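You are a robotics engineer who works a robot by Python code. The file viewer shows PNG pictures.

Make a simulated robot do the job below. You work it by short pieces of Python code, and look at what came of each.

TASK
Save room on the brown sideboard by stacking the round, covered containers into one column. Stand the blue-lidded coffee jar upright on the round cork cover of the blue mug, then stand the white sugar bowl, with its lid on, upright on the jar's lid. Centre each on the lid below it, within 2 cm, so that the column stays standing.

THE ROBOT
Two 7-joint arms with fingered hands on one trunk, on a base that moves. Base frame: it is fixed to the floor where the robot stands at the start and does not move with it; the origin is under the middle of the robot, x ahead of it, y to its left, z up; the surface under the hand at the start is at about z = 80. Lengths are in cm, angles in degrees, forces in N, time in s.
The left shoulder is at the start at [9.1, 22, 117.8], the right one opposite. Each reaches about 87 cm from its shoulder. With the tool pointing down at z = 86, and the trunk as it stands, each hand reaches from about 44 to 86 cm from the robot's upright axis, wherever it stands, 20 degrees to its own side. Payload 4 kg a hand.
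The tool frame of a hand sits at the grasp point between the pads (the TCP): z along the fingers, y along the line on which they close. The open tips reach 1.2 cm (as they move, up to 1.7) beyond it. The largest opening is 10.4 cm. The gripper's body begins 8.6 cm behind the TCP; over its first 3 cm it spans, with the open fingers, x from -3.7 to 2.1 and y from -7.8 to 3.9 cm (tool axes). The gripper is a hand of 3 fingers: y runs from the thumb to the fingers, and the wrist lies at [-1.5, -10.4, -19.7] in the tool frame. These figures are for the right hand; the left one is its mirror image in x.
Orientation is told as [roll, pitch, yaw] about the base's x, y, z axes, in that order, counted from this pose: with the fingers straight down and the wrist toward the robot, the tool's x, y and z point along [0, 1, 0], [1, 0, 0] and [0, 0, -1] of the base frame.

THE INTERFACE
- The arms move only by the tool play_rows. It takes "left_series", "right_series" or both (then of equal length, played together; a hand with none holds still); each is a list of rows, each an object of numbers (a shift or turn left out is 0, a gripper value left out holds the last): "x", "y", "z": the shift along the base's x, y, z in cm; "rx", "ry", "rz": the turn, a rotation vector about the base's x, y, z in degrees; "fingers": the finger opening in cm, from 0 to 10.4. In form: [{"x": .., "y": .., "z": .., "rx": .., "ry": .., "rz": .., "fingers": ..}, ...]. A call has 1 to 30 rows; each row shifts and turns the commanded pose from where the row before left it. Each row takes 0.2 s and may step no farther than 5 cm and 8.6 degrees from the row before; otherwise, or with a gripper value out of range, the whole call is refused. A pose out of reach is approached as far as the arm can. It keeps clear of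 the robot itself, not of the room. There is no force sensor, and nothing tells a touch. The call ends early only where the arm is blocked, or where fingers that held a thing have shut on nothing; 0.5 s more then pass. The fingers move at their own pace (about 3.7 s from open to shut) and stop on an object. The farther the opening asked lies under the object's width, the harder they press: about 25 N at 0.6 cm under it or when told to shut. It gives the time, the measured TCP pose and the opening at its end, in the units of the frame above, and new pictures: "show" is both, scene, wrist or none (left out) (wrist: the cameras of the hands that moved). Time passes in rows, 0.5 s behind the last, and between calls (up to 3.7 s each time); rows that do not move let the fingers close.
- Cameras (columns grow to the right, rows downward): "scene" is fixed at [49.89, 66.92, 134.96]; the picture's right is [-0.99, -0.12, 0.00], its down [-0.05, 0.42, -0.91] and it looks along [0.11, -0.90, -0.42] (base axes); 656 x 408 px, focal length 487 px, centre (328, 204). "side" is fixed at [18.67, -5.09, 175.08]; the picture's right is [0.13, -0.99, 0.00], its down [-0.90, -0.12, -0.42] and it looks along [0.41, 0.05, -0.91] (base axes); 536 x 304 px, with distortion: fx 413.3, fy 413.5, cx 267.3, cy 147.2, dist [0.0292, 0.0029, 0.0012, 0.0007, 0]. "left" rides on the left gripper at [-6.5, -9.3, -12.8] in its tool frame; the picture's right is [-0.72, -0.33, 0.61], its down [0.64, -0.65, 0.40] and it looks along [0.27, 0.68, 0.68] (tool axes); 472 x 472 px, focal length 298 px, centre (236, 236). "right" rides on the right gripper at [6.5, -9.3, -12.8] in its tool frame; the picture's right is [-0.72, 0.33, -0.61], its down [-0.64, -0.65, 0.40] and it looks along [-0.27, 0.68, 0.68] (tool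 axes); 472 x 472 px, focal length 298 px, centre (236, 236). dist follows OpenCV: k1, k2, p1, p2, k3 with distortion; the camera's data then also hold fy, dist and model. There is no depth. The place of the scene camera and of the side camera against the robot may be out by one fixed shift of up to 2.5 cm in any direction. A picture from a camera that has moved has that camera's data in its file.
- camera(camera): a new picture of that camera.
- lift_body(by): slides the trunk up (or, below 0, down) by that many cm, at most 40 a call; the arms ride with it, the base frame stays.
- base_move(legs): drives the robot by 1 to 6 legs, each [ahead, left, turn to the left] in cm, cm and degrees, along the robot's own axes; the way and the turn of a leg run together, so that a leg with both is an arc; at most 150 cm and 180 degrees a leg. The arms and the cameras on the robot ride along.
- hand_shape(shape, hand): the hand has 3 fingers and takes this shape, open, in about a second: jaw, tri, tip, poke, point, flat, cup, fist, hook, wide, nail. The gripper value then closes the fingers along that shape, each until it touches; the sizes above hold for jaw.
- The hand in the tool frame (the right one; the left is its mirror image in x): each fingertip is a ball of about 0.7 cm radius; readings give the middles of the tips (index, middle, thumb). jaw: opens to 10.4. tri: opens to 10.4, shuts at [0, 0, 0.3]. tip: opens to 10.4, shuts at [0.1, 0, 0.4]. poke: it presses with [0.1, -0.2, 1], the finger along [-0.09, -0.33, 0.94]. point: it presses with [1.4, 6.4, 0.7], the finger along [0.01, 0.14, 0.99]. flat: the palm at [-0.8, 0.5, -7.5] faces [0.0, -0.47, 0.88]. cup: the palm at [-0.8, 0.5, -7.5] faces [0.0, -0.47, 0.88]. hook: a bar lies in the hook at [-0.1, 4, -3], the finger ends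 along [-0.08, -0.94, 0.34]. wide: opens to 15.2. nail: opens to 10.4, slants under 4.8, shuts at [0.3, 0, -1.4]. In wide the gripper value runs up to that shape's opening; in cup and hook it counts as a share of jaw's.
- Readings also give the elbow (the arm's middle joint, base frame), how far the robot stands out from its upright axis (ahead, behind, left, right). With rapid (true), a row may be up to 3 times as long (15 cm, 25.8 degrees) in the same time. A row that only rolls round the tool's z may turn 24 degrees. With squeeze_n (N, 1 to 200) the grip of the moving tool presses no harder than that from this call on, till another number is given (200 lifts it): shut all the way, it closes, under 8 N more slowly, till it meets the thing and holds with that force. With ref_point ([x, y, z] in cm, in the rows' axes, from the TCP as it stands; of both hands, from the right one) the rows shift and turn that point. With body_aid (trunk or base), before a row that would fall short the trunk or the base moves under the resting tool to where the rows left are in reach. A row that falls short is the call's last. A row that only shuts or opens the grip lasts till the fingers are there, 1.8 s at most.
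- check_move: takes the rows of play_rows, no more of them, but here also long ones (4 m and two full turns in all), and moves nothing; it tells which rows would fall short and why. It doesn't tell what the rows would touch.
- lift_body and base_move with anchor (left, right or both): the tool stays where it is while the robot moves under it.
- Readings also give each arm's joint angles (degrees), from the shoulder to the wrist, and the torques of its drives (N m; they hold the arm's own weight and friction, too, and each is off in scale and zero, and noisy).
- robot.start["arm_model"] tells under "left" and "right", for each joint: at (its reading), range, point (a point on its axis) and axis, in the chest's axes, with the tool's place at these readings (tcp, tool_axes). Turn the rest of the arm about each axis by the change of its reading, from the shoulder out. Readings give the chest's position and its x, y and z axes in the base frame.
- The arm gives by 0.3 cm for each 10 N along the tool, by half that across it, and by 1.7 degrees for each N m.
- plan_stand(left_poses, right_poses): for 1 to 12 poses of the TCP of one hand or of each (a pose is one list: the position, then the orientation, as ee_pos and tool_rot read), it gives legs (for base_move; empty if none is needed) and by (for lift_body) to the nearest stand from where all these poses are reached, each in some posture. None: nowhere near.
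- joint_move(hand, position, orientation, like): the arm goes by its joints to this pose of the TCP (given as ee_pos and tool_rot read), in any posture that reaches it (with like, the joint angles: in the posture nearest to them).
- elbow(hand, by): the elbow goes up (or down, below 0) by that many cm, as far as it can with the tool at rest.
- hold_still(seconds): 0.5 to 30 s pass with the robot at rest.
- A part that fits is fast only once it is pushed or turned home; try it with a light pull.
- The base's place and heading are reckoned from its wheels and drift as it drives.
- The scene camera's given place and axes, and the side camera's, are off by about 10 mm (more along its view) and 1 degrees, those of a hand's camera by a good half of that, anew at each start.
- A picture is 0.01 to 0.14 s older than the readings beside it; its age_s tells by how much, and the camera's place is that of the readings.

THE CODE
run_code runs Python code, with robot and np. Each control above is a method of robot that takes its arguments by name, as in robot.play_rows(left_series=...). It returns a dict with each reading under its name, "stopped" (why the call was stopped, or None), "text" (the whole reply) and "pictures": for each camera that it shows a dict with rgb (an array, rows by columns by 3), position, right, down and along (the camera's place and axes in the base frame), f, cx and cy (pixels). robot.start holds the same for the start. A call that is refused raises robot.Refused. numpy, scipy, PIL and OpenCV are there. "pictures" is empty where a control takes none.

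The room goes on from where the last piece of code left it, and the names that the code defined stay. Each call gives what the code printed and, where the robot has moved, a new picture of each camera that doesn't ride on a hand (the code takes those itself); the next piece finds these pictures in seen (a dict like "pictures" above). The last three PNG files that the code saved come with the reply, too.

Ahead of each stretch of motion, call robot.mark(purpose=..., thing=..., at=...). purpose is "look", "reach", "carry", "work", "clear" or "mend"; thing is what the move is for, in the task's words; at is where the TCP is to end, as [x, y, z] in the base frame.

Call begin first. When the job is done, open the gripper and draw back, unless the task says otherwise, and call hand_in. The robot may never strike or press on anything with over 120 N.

Request:
begin()

```text
The code runs in /workdir/runs/start0.
t: 0.0
left_ee_pos: [59.28, 11.29, 120.26]
left_tool_rot: [0.0, 0.1, 0.1]
left_width: 10.35
left_shape: jaw
left_fingertips: [[-0.61, 5.87, 0.34], [1.07, 5.93, 0.4], [-0.01, -5.92, 0.25]]
left_joint angles: [84.2, 49.3, -37.6, 98.7, 64.7, -106.1, 55.2]
left_joint torques: [15.2, 5.54, 5.22, 0.33, -0.45, 0.39, -0.02]
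left_elbow: [37.24, 36.86, 122.17]
right_ee_pos: [55.68, -26.7, 116.04]
right_tool_rot: [0.1, 0.1, 0.0]
right_width: 10.36
right_shape: jaw
right_fingertips: [[0.58, 5.84, 0.34], [-1.1, 5.91, 0.39], [0.0, -5.93, 0.14]]
right_joint angles: [63.2, 73.4, -25.1, 111.2, -106.0, 96.2, -135.0]
right_joint torques: [12.74, 8.96, 7.47, 0.24, -0.59, -0.45, 0.02]
right_elbow: [26.96, -48.55, 119.04]
trunk travel left (down, up): [-57.5, 36.5]
robot x, y, heading: [0.07, -0.02, 0.1]
stands out: [67.0, 30.5, 44.6, 56.5]
chest position: [0.27, -0.09, 116.07]
chest axes: [[1.0, 0.0, -0.0028], [0.0, 1.0, 0.0007], [0.0028, -0.0007, 1.0]]
at 0 s; pictures: scene, side
```

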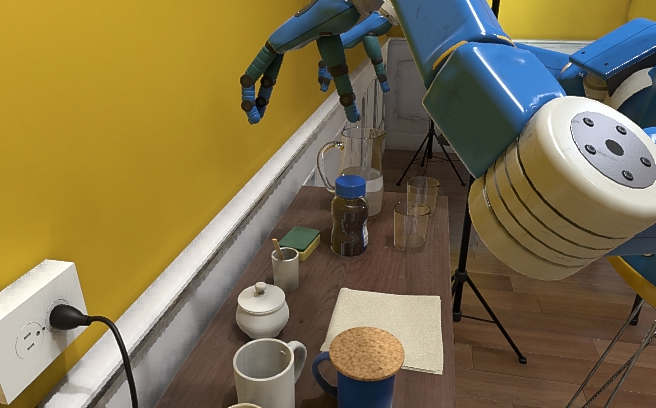

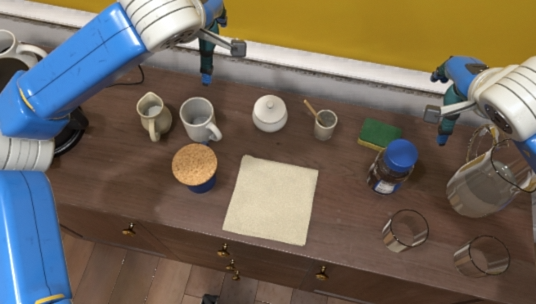

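```python
from PIL import Image
import json
print(robot.start.keys())
P={}
for c in ['scene','side','left','right']:
    r=robot.camera(camera=c)
    p=r['pictures'][c]; P[c]=p
    print(c,{k:v for k,v in p.items() if k!='rgb'})
def save(p,name,s=2,box=None):
    im=Image.fromarray(np.asarray(p['rgb']).astype(np.uint8))
    if box: im=im.crop(box)
    im.resize((int(im.width*s),int(im.height*s)),Image.LANCZOS).save(name)
save(P['side'],'side.png',3);save(P['left'],'left.png');save(P['right'],'right.png')
print(json.dumps(robot.start['arm_model']))
```

```text
dict_keys(['stopped', 'text', 't', 'left_ee_pos', 'left_tool_rot', 'left_width', 'left_shape', 'left_fingertips', 'left_joint angles', 'left_joint torques', 'left_elbow', 'right_ee_pos', 'right_tool_rot', 'right_width', 'right_shape', 'right_fingertips', 'right_joint angles', 'right_joint torques', 'right_elbow', 'trunk travel left (down, up)', 'robot x, y, heading', 'stands out', 'chest position', 'chest axes', 'pictures', 'arm_model'])
scene {'position': array([ 49.89,  66.92, 134.96]), 'right': array([-0.9922, -0.1243,  0.    ]), 'down': array([-0.0528,  0.4216, -0.9052]), 'along': array([ 0.1125, -0.8982, -0.4249]), 'f': 487.3, 'cx': 328.0, 'cy': 204.0, 'age_s': 0.101}
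side {'position': array([ 18.67,  -5.09, 175.08]), 'right': array([ 0.1271, -0.9919,  0.    ]), 'down': array([-0.901 , -0.1155, -0.4181]), 'along': array([ 0.4147,  0.0532, -0.9084]), 'f': 413.3, 'cx': 267.3, 'cy': 147.2, 'fy': 413.5, 'dist': array([0.0292, 0.0029, 0.0012, 0.0007, 0.    ]), 'model': 'radial', 'age_s': 0.101}
left {'position': array([ 50.1 ,   4.77, 133.06]), 'right': array([-0.3267, -0.7182, -0.6144]), 'down': array([-0.6537,  0.6412, -0.4018]), 'along': array([ 0.6826,  0.2704, -0.679 ]), 'f': 297.9, 'cx': 236.0, 'cy': 236.0, 'age_s': 0.024}
right {'position': array([ 46.58, -20.26, 128.68]), 'right': array([ 0.3276, -0.7187,  0.6133]), 'down': array([-0.6529, -0.6415, -0.4028]), 'along': array([ 0.683 , -0.2684, -0.6793]), 'f': 297.9, 'cx': 236.0, 'cy': 236.0, 'age_s': 0.029}
{"left": {"at": [84.24, 49.33, -37.59, 98.69, 64.71, -106.06, 55.21], "range": [[-66.0, 170.0], [-23.0, 147.0], [-147.0, 147.0], [2.0, 144.0], [-164.0, 164.0], [-115.0, 115.0], [-172.0, 172.0]], "point": [[6.68, 15.58, 0.09], [8.73, 22.03, 1.87], [16.82, 27.15, 2.62], [36.89, 36.95, 6.08], [42.32, 30.13, 12.23], [48.17, 12.97, 24.25], [51.5, 12.96, 19.88]], "axis": [[0.0008, -0.9555, -0.2948], [0.0978, -0.2934, 0.951], [-0.8423, -0.5334, -0.0779], [0.3604, -0.4497, -0.8173], [-0.269, 0.7888, -0.5526], [-0.6536, -0.5709, -0.4968], [-0.6054, 0.0005, 0.7959]], "slides": [false, false, false, false, false, false, false], "tcp": [58.71, 11.44, 4.58], "tool_axes": [[0.0, 1.0, -0.0006], [1.0, 0.0, 0.0045], [0.0045, -0.0006, -1.0]]}, "right": {"at": [63.22, 73.39, -25.15, 111.18, -105.97, 96.25, -134.99], "range": [[-66.0, 170.0], [-23.0, 147.0], [-147.0, 147.0], [2.0, 144.0], [-164.0, 164.0], [-115.0, 115.0], [-172.0, 172.0]], "point": [[6.68, -15.42, 0.12], [8.52, -22.08, 1.21], [13.29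, -30.41, 1.29], [26.58, -48.6, 3.13], [33.8, -43.37, 8.99], [44.54, -28.07, 20.12], [47.87, -28.07, 15.74]], "axis": [[-0.0008, -0.9551, 0.2962], [-0.4482, -0.2644, -0.8539], [0.4966, -0.868, 0.0081], [-0.4823, -0.2682, 0.8339], [0.4934, 0.7034, 0.5116], [-0.5632, 0.7066, -0.4283], [0.6052, -0.0002, -0.7961]], "slides": [false, false, false, false, false, false, false], "tcp": [55.06, -26.57, 0.44], "tool_axes": [[-0.0003, 1.0, -0.0005], [1.0, 0.0003, 0.0043], [0.0043, -0.0005, -1.0]]}}
at 0 s; pictures: side.png, left.png, right.png
```

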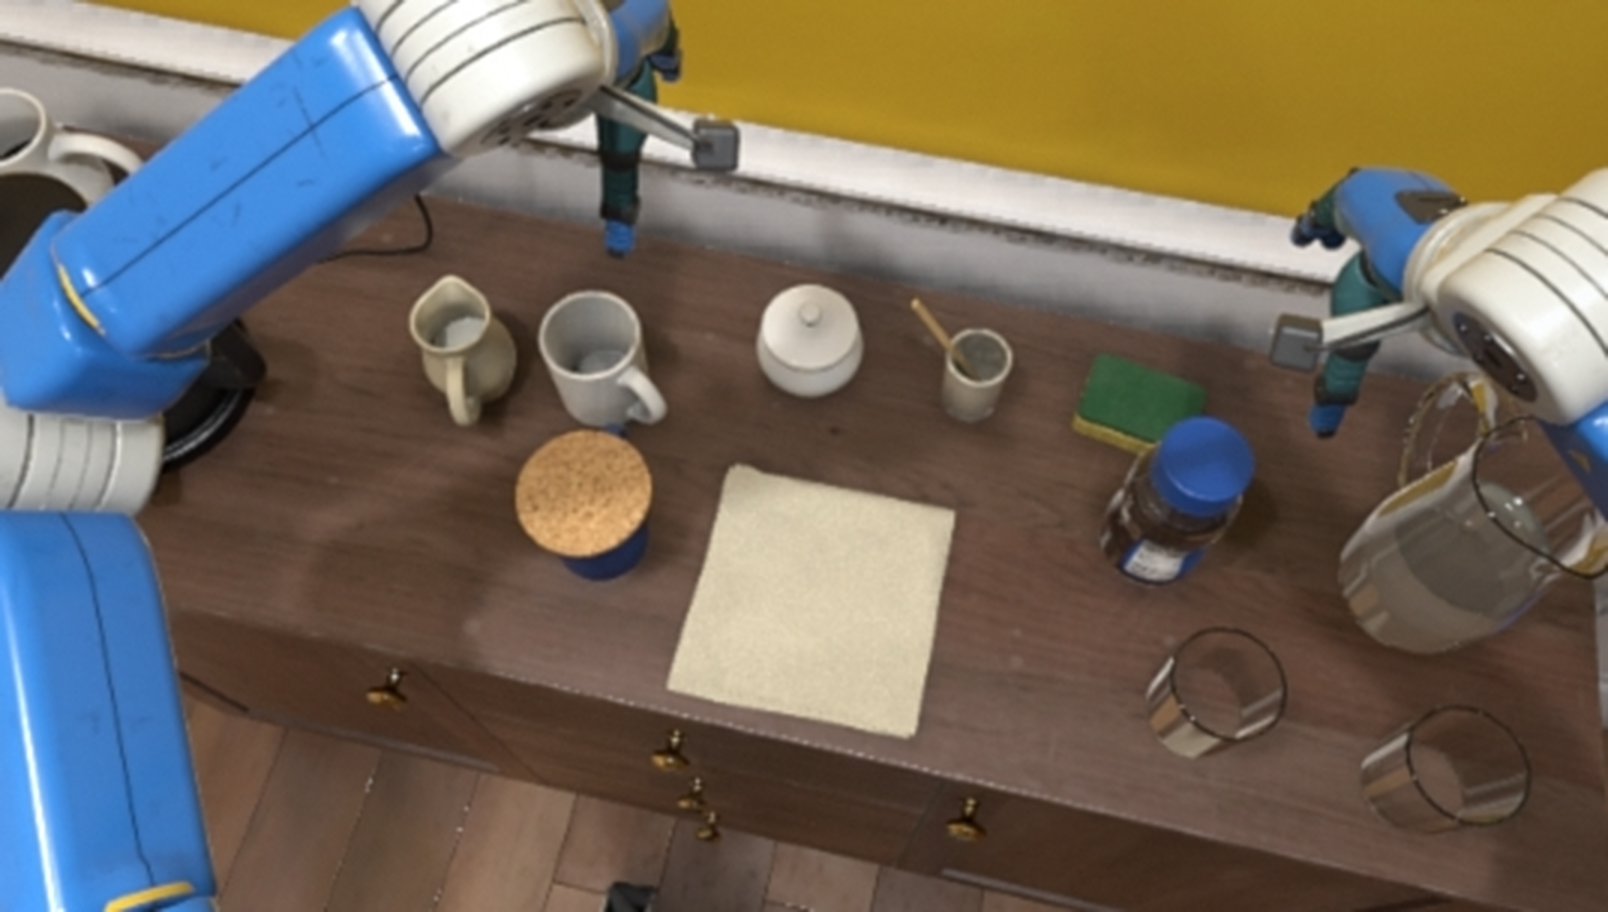

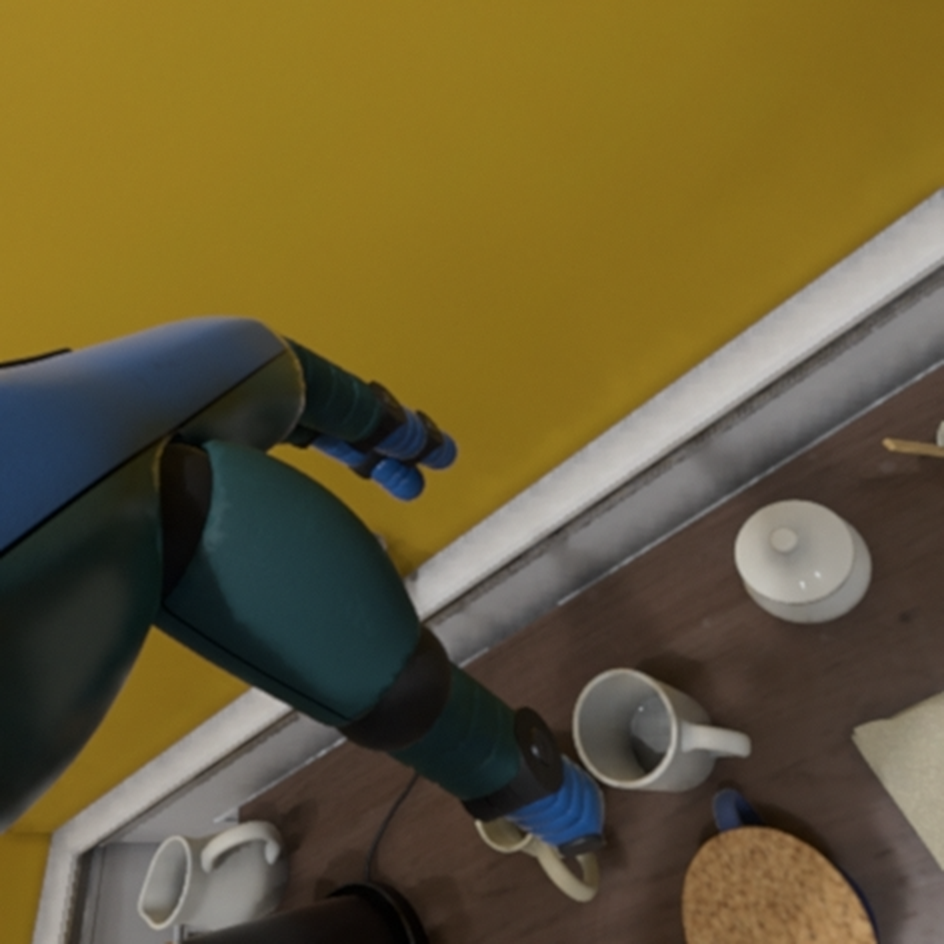

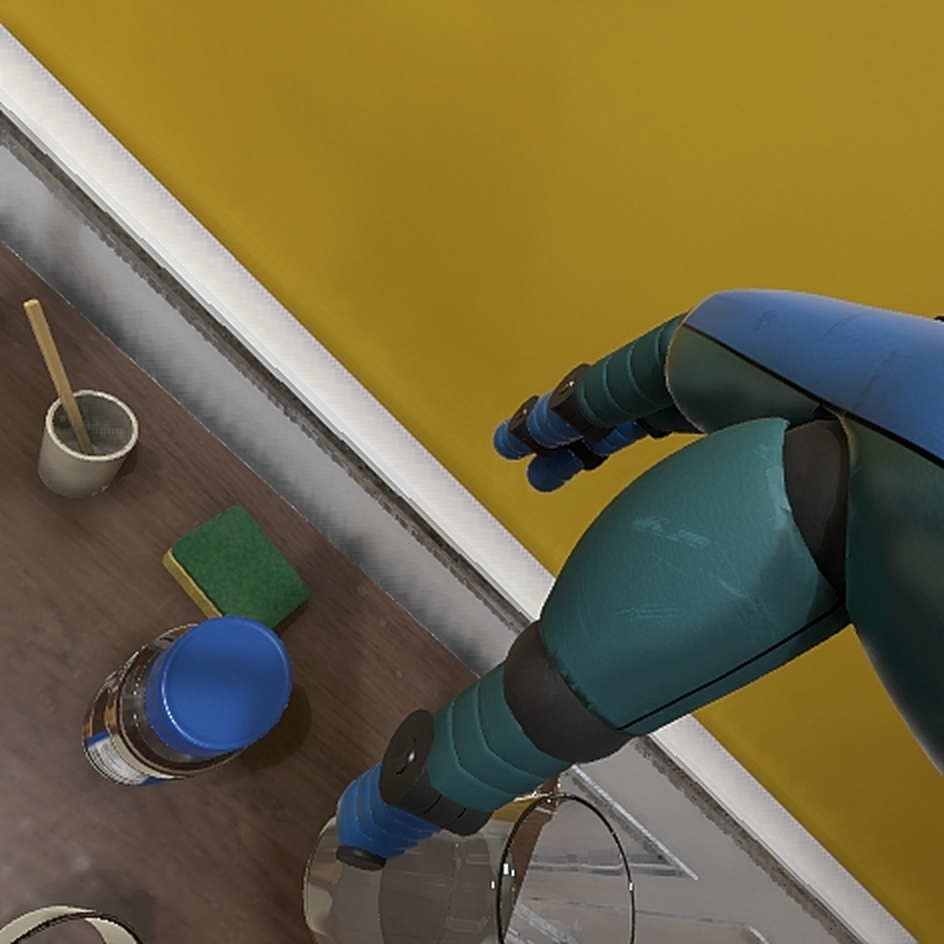

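```python
from PIL import ImageDraw
def crop(p,name,box,s=6,grid=10,pts=None,polys=None):
    im=Image.fromarray(np.asarray(p['rgb']).astype(np.uint8)).crop(box)
    im=im.resize((int(im.width*s),int(im.height*s)),Image.BICUBIC)
    d=ImageDraw.Draw(im)
    if grid:
        for u in range((box[0]//grid+1)*grid,box[2],grid):
            x=(u-box[0])*s; d.line([(x,0),(x,8)],fill=(255,0,0)); d.text((x+2,8),str(u),fill=(255,255,255))
        for v in range((box[1]//grid+1)*grid,box[3],grid):
            y=(v-box[1])*s; d.line([(0,y),(8,y)],fill=(255,0,0)); d.text((10,y-4),str(v),fill=(255,255,255))
    for q in (pts if pts is not None else []):
        x=(q[0]-box[0])*s;y=(q[1]-box[1])*s; d.ellipse([x-1,y-1,x+1,y+1],fill=(255,0,0))
    im.save(name)
crop(P['scene'],'a.png',(220,260,420,408),6)
crop(P['scene'],'b.png',(300,120,450,270),6)
crop(P['side'],'c.png',(160,80,300,200),8)
```

```text
at 0 s; pictures: a.png, b.png, c.png
```

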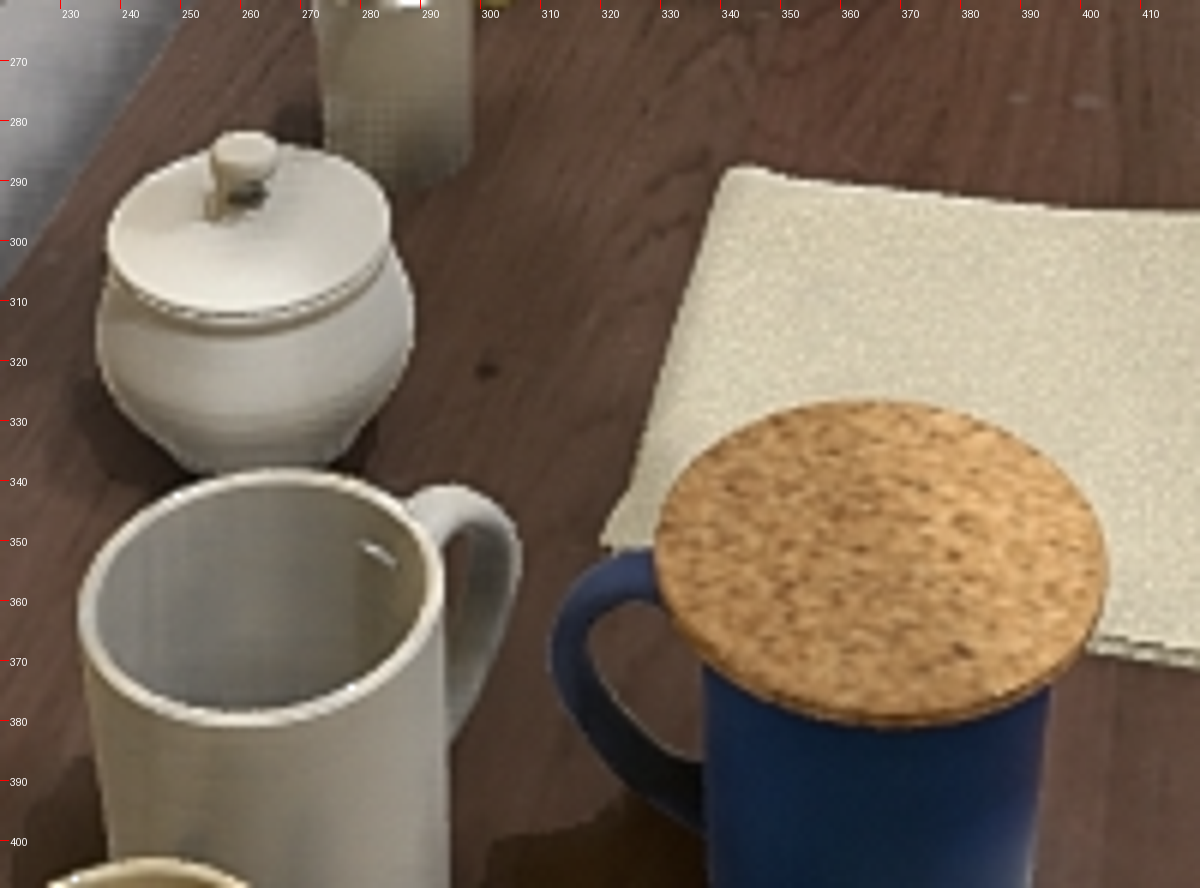

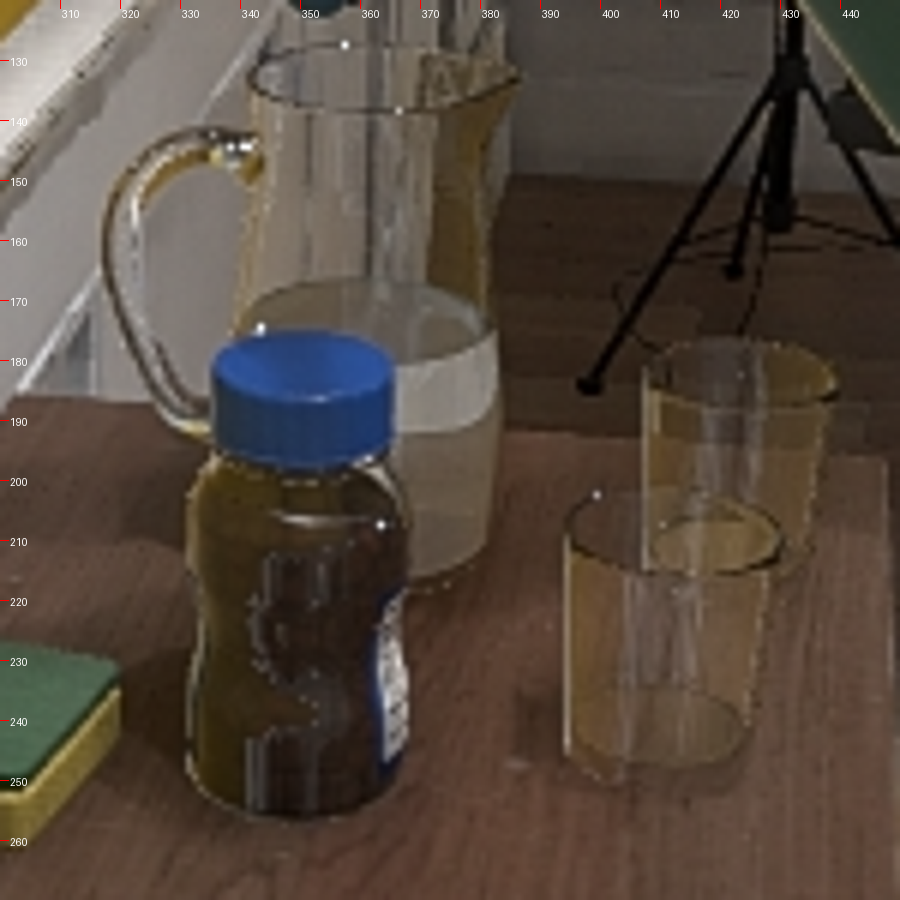

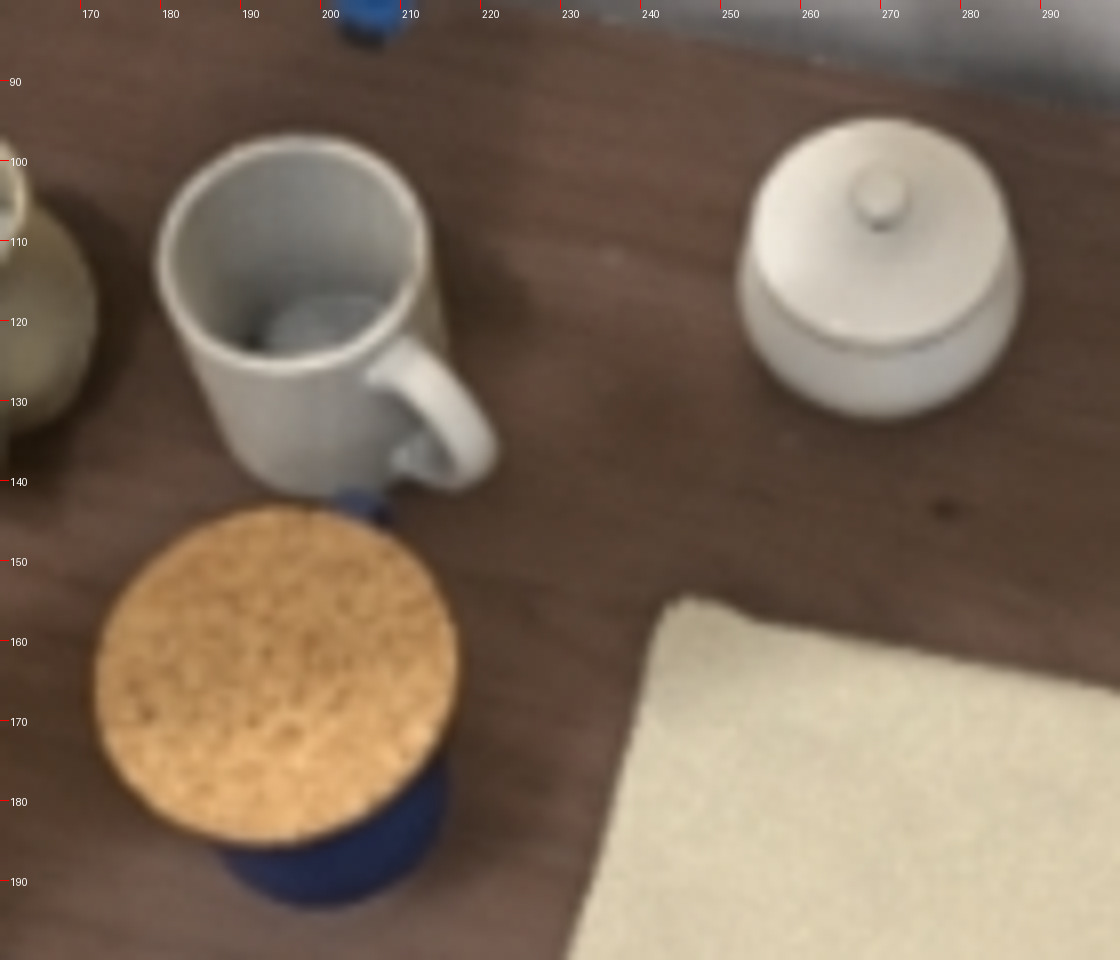

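```python
crop(P['side'],'a.png',(290,40,490,210),6)
crop(P['right'],'b.png',(0,140,200,410),4)
crop(P['left'],'c.png',(270,200,472,472),4)
```

```text
at 0 s; pictures: a.png, b.png, c.png
```

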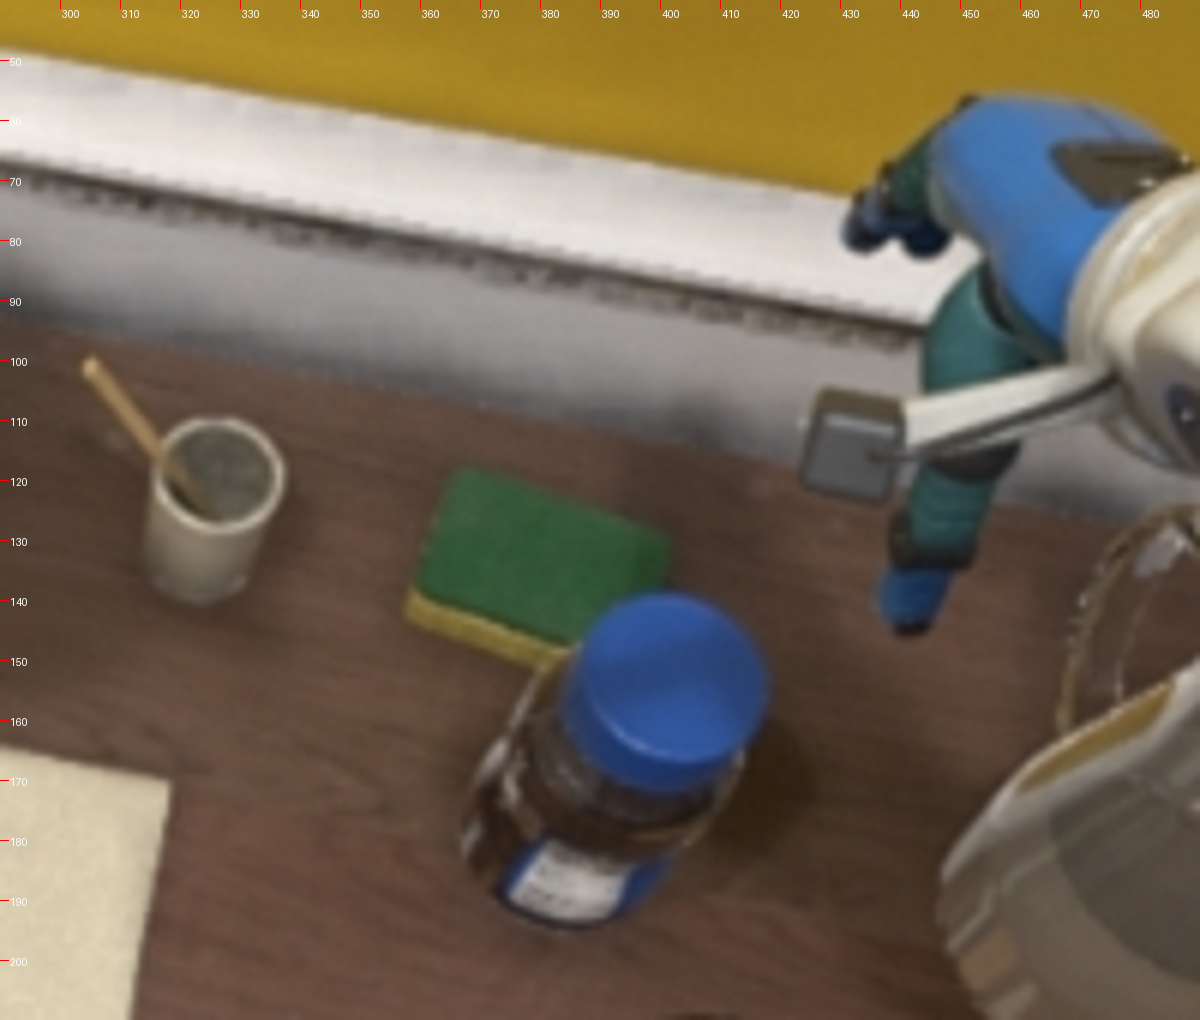

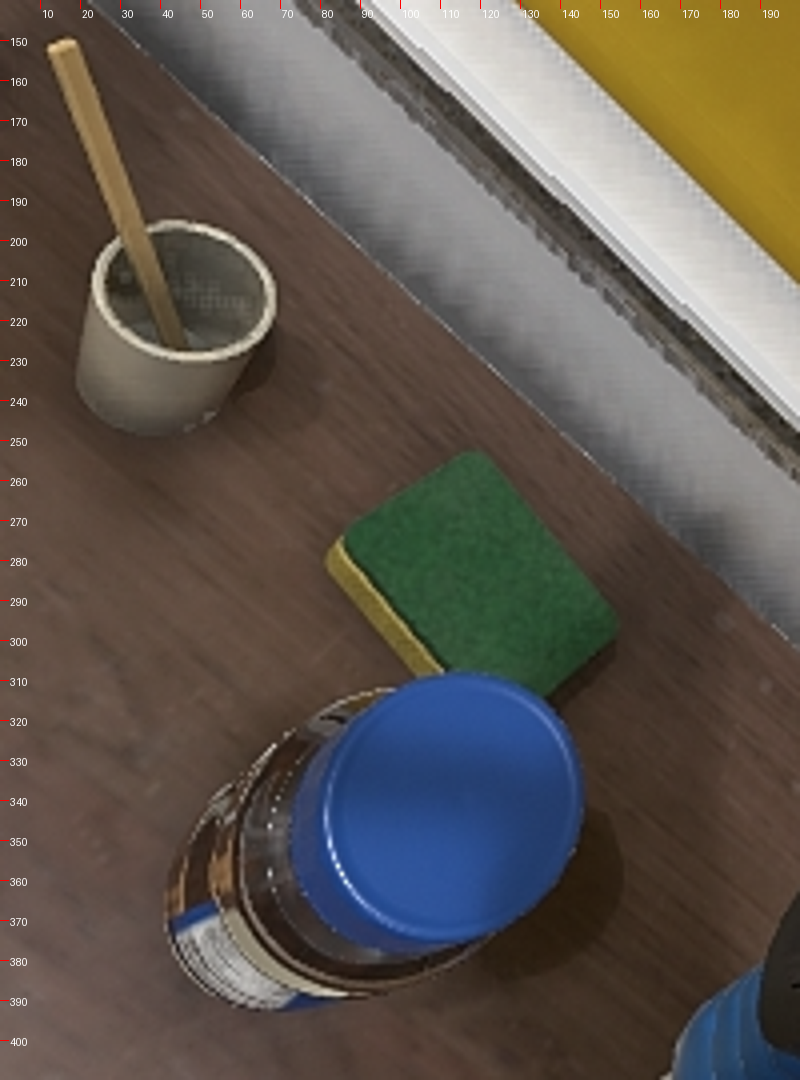

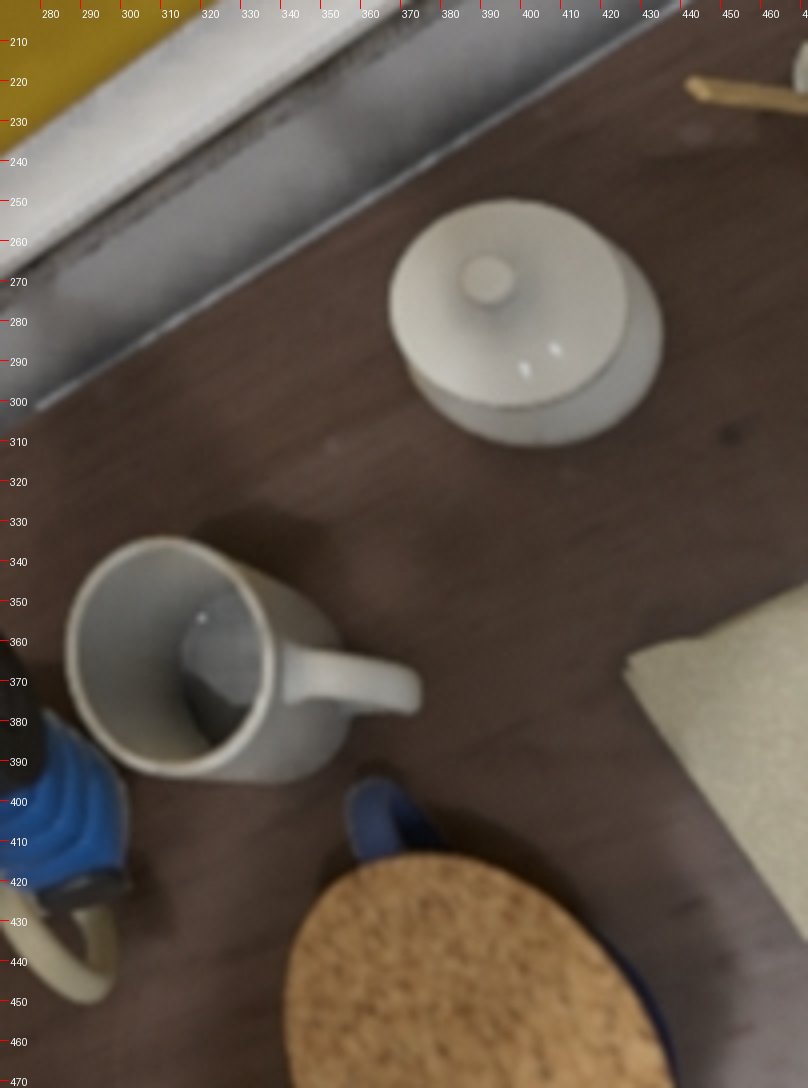

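```python
crop(P['scene'],'d.png',(225,30,405,140),7)
crop(P['side'],'e.png',(180,0,260,100),9)
save(P['scene'],'f.png',2.5)
```

```text
at 0 s; pictures: d.png, e.png, f.png
```

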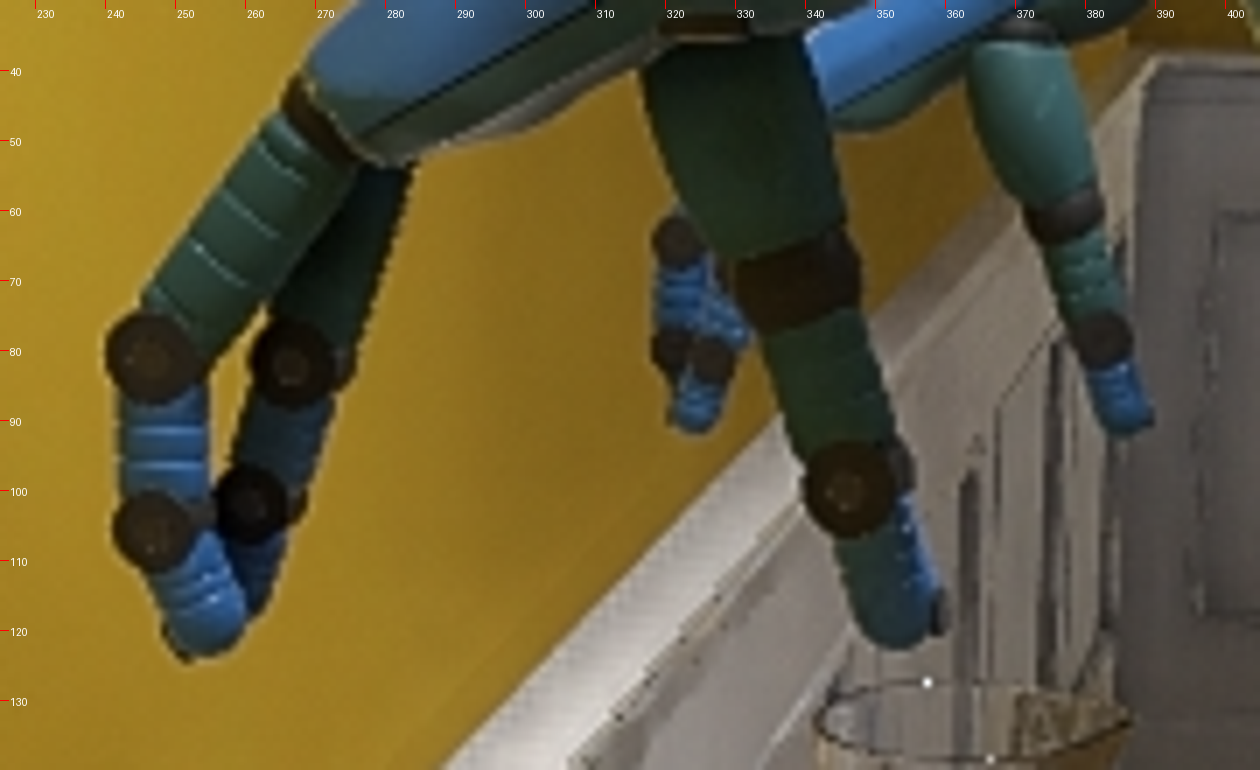

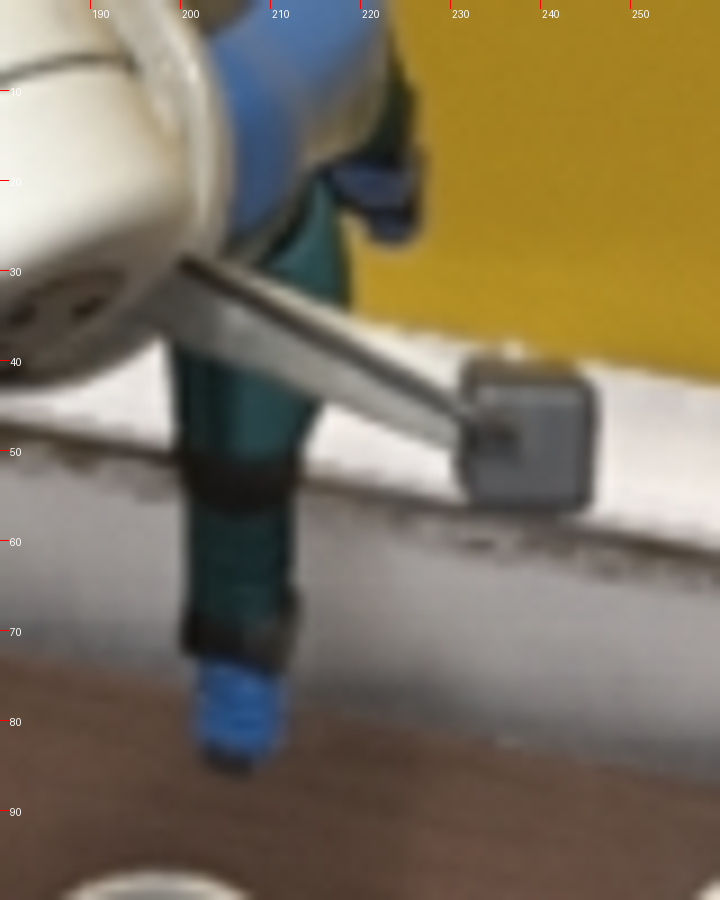

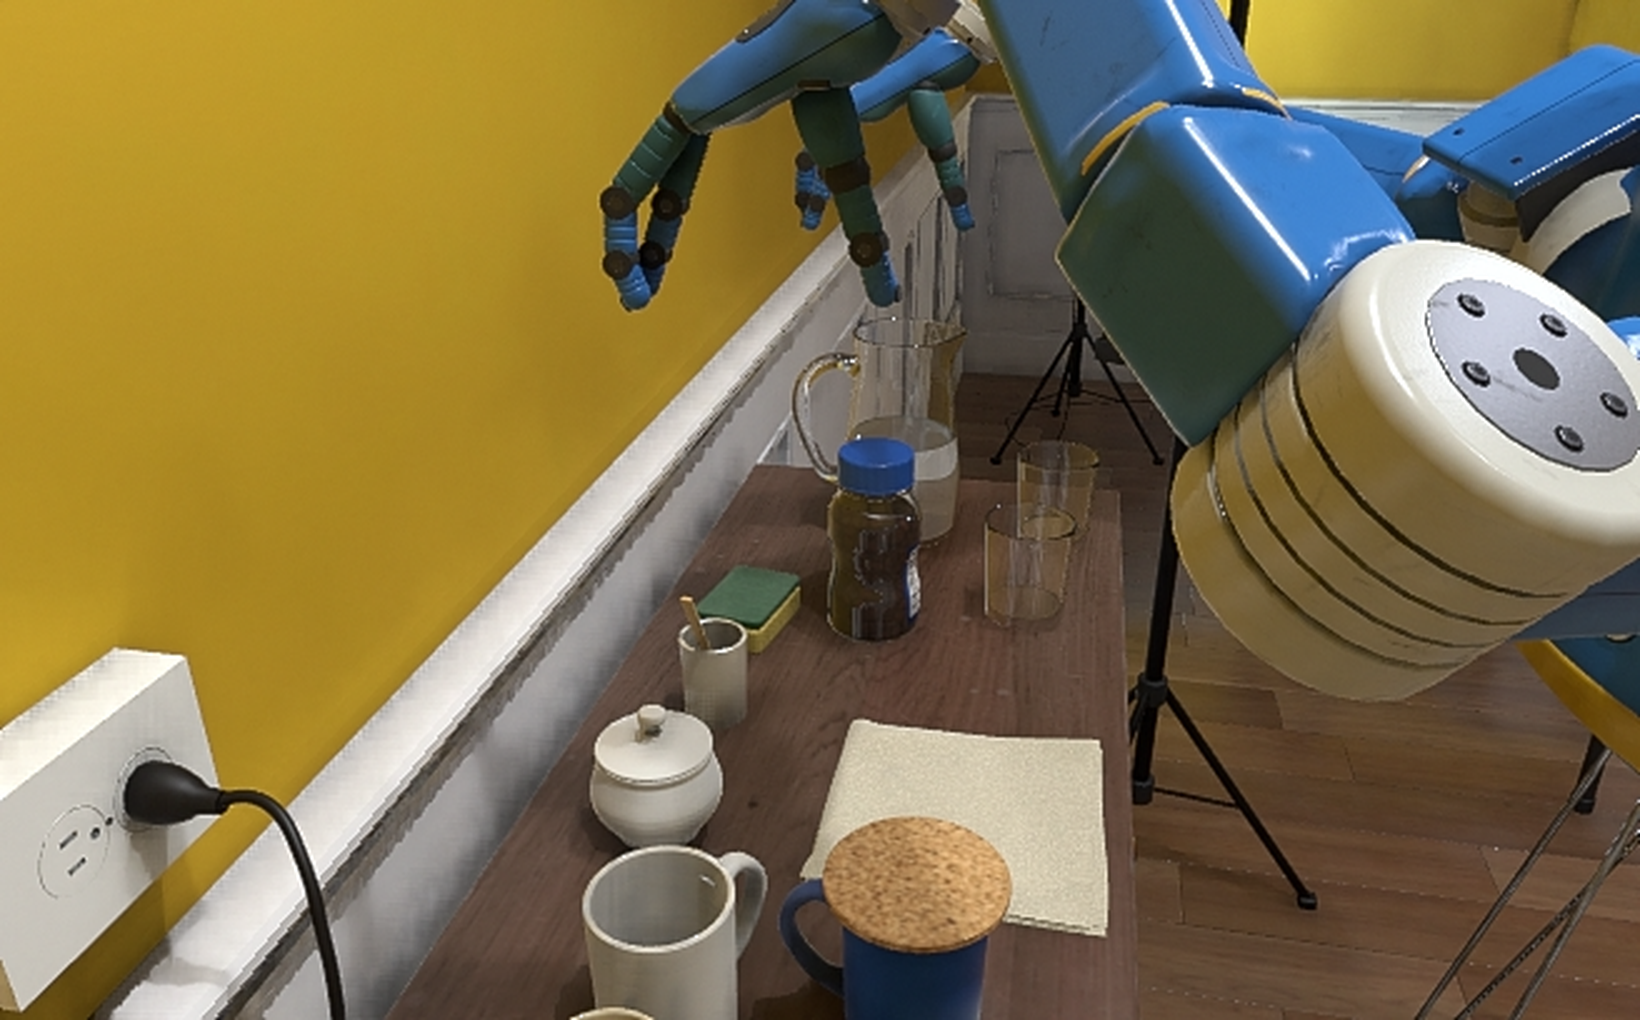

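```python
from scipy.spatial.transform import Rotation as Rot
from scipy.optimize import least_squares
import cv2
R0=np.array([[0,1,0],[1,0,0],[0,0,-1.]]).T
def Rtool(rpy): return Rot.from_euler('xyz',rpy,degrees=True).as_matrix()@R0
def rpy_of(R): return Rot.from_matrix(R@R0.T).as_euler('xyz',degrees=True)
def camRt(p,d=None):
    R=np.array([p['right'],p['down'],p['along']]).T; t=np.array(p['position'],float)
    if d is not None:
        t=t+R@d[:3]; R=R@Rot.from_rotvec(np.radians(d[3:6])).as_matrix()
    return R,t
def proj(p,X,d=None):
    R,t=camRt(p,d); c=(np.atleast_2d(X)-t)@R
    x=c[:,0]/c[:,2];y=c[:,1]/c[:,2]
    if 'dist' in p:
        k1,k2,p1,p2,k3=p['dist'];r2=x*x+y*y;k=1+k1*r2+k2*r2**2+k3*r2**3
        x,y=x*k+2*p1*x*y+p2*(r2+2*x*x),y*k+p1*(r2+2*y*y)+2*p2*x*y
    return np.stack([p['f']*x+p['cx'],p.get('fy',p['f'])*y+p['cy']],1)
def ray(p,uv,d=None):
    R,t=camRt(p,d)
    K=np.array([[p['f'],0,p['cx']],[0,p.get('fy',p['f']),p['cy']],[0,0,1]])
    n=cv2.undistortPoints(np.array([[uv]],float),K,np.array(p.get('dist',np.zeros(5)),float))[0,0]
    v=R@np.array([n[0],n[1],1]);return t,v/np.linalg.norm(v)
def onz(p,uv,z,d=None):
    t,v=ray(p,uv,d);return t+v*(z-t[2])/v[2]
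S=robot.start
def tips(r,h): return np.array(r[h+'_ee_pos'])+np.array(r[h+'_fingertips'])@Rtool(r[h+'_tool_rot']).T
TL=tips(S,'left');TR=tips(S,'right')
known=[(TL[2],{'scene':(352.3,116.5),'side':(206.3,79.5)}),(TL[1],{'scene':(254,118),'left':(202.5,241)}),(TL[0],{'left':(219.5,226),'side':(223,23)}),
(TR[2],{'scene':(385,88.3),'side':(441.5,140)}),(TR[0],{'scene':(324.3,88.3),'side':(434,78),'right':(255.5,220.5)}),(TR[1],{'side':(444,79),'right':(273,237)})]
for X,o in known:
    for c,uv in o.items(): print(c,uv,proj(P[c],X).round(1))
print(proj(P['left'],TL[2]),proj(P['right'],TR[2]))
free={'knob':{'scene':(260.7,284.5),'side':(270.1,104),'left':(392,269.5)},
'knot':{'scene':(301.2,321.7),'side':(278,143.5),'left':(452.3,308.3)},
'stick':{'scene':(274.8,239.7),'side':(305,100.7),'left':(443.3,221.5),'right':(15.3,151)},
'cork':{'scene':(366.7,352),'side':(194.6,163.5)},
'jarlid':{'scene':(350.5,180.5),'side':(402,153),'right':(113.5,341)},
'cup':{'scene':(285.6,254.3),'side':(326.7,118.7),'right':(46,212.5)},
'wmug':{'scene':(263.6,358.8),'side':(196.5,111.6),'left':(312.7,363.8)},
'cloth':{'scene':(320.3,350),'side':(243.5,155),'left':(426.5,365.5)},
'slid':{'scene':(261.4,297.6),'side':(270,108.6),'left':(397,275.4)},
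'cloth2':{'scene':(341,288),'side':(318.4,170.3)},
'sp1':{'side':(359,137.5),'right':(85.5,274.5),'scene':(303.5,251.5)},
}
def tri(obs,D=None):
    A=np.zeros((3,3));b=np.zeros(3)
    for c,uv in obs.items():
        t,v=ray(P[c],uv,None if D is None else D[c]);M=np.eye(3)-np.outer(v,v);A+=M;b+=M@t
    return np.linalg.solve(A,b)
cams=['scene','side','left','right'];names=list(free)
x0=np.concatenate([np.zeros(27)]+[tri(free[n]) for n in names])
def res(x):
    D={c:x[6*i:6*i+6] for i,c in enumerate(cams)};sh=x[24:27];r=[sh/1.3]
    for c in cams:
        R,_=camRt(P[c])
        if c in('scene','side'): r+= [(D[c][:3]-R.T@sh)/np.array([.7,.7,1.2]),D[c][3:]/0.7]
        else: r+=[D[c][:3]/.4,D[c][3:]/.4]
    for X,o in known:
        for c,uv in o.items(): r.append((proj(P[c],X,D[c])[0]-uv)/(1.2 if c in('scene','side') else 2))
    for i,n in enumerate(names):
        for c,uv in free[n].items(): r.append((proj(P[c],x[27+3*i:30+3*i],D[c])[0]-uv)/0.7)
    return np.concatenate(r)
s=least_squares(res,x0);x=s.x;D={c:x[6*i:6*i+6] for i,c in enumerate(cams)}
sd=np.sqrt(np.diag(np.linalg.inv(s.jac.T@s.jac)))
print(s.cost,{c:D[c].round(2) for c in cams},x[24:27])
for i,n in enumerate(names): print(n,x0[27+3*i:30+3*i].round(1),x[27+3*i:30+3*i].round(2),sd[27+3*i:30+3*i].round(2))
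```

```text
scene (352.3, 116.5) [[357.9 117. ]]
side (206.3, 79.5) [[192.4  83. ]]
scene (254, 118) [[256.2 117.6]]
left (202.5, 241) [[204.2 240.3]]
left (219.5, 226) [[220.4 225.1]]
side (223, 23) [[209.9  25.5]]
scene (385, 88.3) [[390.3  86.5]]
side (441.5, 140) [[428.3 142.4]]
scene (324.3, 88.3) [[328.1  86.7]]
side (434, 78) [[422.1  80.5]]
right (255.5, 220.5) [[252.5 225. ]]
side (444, 79) [[432.1  81.3]]
right (273, 237) [[268.9 240.1]]
[[288.88027875 404.85962854]] [[184.68305388 406.78743243]]
8.399071406045142 {'scene': array([ 0.3 ,  0.68, -1.64,  0.35,  0.22,  0.21]), 'side': array([-1.63,  0.43, -0.52, -0.11, -0.41, -0.18]), 'left': array([ 0.05, -0.01, -0.19,  0.23,  0.15, -0.11]), 'right': array([-0.16,  0.21,  0.37, -0.08, -0.16, -0.19])} [-0.52658455  1.33330359  0.03112642]
knob [69.1  2.  88.9] [68.46  3.02 89.23] [0.2  0.16 0.29]
knot [63.1 -0.8 79.7] [62.49  0.25 80.04] [0.22 0.19 0.37]
stick [68.2 -5.7 93.4] [67.85 -5.1  93.34] [0.18 0.15 0.24]
cork [51.4 15.7 89.2] [50.41 17.69 89.89] [0.17 0.21 0.32]
jarlid [ 56.7 -27.3  96.2] [ 55.95 -26.25  96.53] [0.16 0.16 0.28]
cup [ 67.8 -11.8  87.1] [ 67.27 -10.87  87.  ] [0.21 0.17 0.3 ]
wmug [64.3 19.  89.7] [63.86 20.07 89.41] [0.2  0.19 0.3 ]
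cloth [58.4  7.3 81.1] [57.94  8.2  81.06] [0.2  0.18 0.36]
slid [69.1  2.  86.3] [68.49  3.   86.61] [0.21 0.17 0.31]
cloth2 [ 57.5 -12.8  79.2] [ 56.43 -10.6   80.24] [0.22 0.24 0.38]
sp1 [ 66.1 -20.7  82.4] [ 65.45 -19.82  82.52] [0.22 0.19 0.36]
at 0 s; pictures: none, as the robot has not moved
```

```python
def circ(c,r,z,n=60):
    a=np.linspace(0,2*np.pi,n,endpoint=False);return np.stack([c[0]+r*np.cos(a),c[1]+r*np.sin(a),np.full(n,z)],1)
JAR=np.array([55.95,-26.25]);CORK=np.array([50.41,17.69]);BOWL=np.array([68.48,3.0])
pts=np.vstack([circ(JAR,3.1,96.5),circ(JAR,3.1,93.9),circ(JAR,3.9,81.5),circ(JAR,3.9,91),circ(CORK,4.9,89.9),circ(BOWL,3.8,86.5),circ(BOWL,4.3,83.9),circ(BOWL,2.7,80)])
crop(P['scene'],'a.png',(220,160,420,408),5,pts=proj(P['scene'],pts,D['scene']))
crop(P['side'],'b.png',(160,80,430,210),5,pts=proj(P['side'],pts,D['side']))
crop(P['right'],'c.png',(0,280,200,410),5,pts=proj(P['right'],pts,D['right']))
sd_=lambda uv,z:onz(P['side'],uv,z,D['side']).round(1)
sc_=lambda uv,z:onz(P['scene'],uv,z,D['scene']).round(1)
print('back edge',sd_((370,107),80),sd_((236,82.5),80),'front',sd_((230,236),80),sd_((400,275),80))
for n,o in {'pitcher rim':{'scene':(361,133),'side':(517,166)},'glass1':{'scene':(412,208),'side':(409.5,228)},'glass2':{'scene':(423,182),'side':(489,255)},'mug handle':{'scene':(314,364),'left':(364,398)},'wmug handle':{'scene':(305,353),'left':(372,372),'side':(218,137)}}.items(): print(n,tri(o,D).round(1))
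```

```text
back edge [ 76.2 -22.6  80. ] [79.3 13.8 80. ] front [37.6  8.3 80. ] [ 34.2 -30.4  80. ]
pitcher rim [ 54.7 -46.9 100.6]
glass1 [ 42.5 -29.8  89.2]
glass2 [ 39.2 -45.6  89.1]
mug handle [57.6 17.  86.3]
wmug handle [59.6 14.3 85.8]
at 0 s; pictures: a.png, b.png, c.png
```

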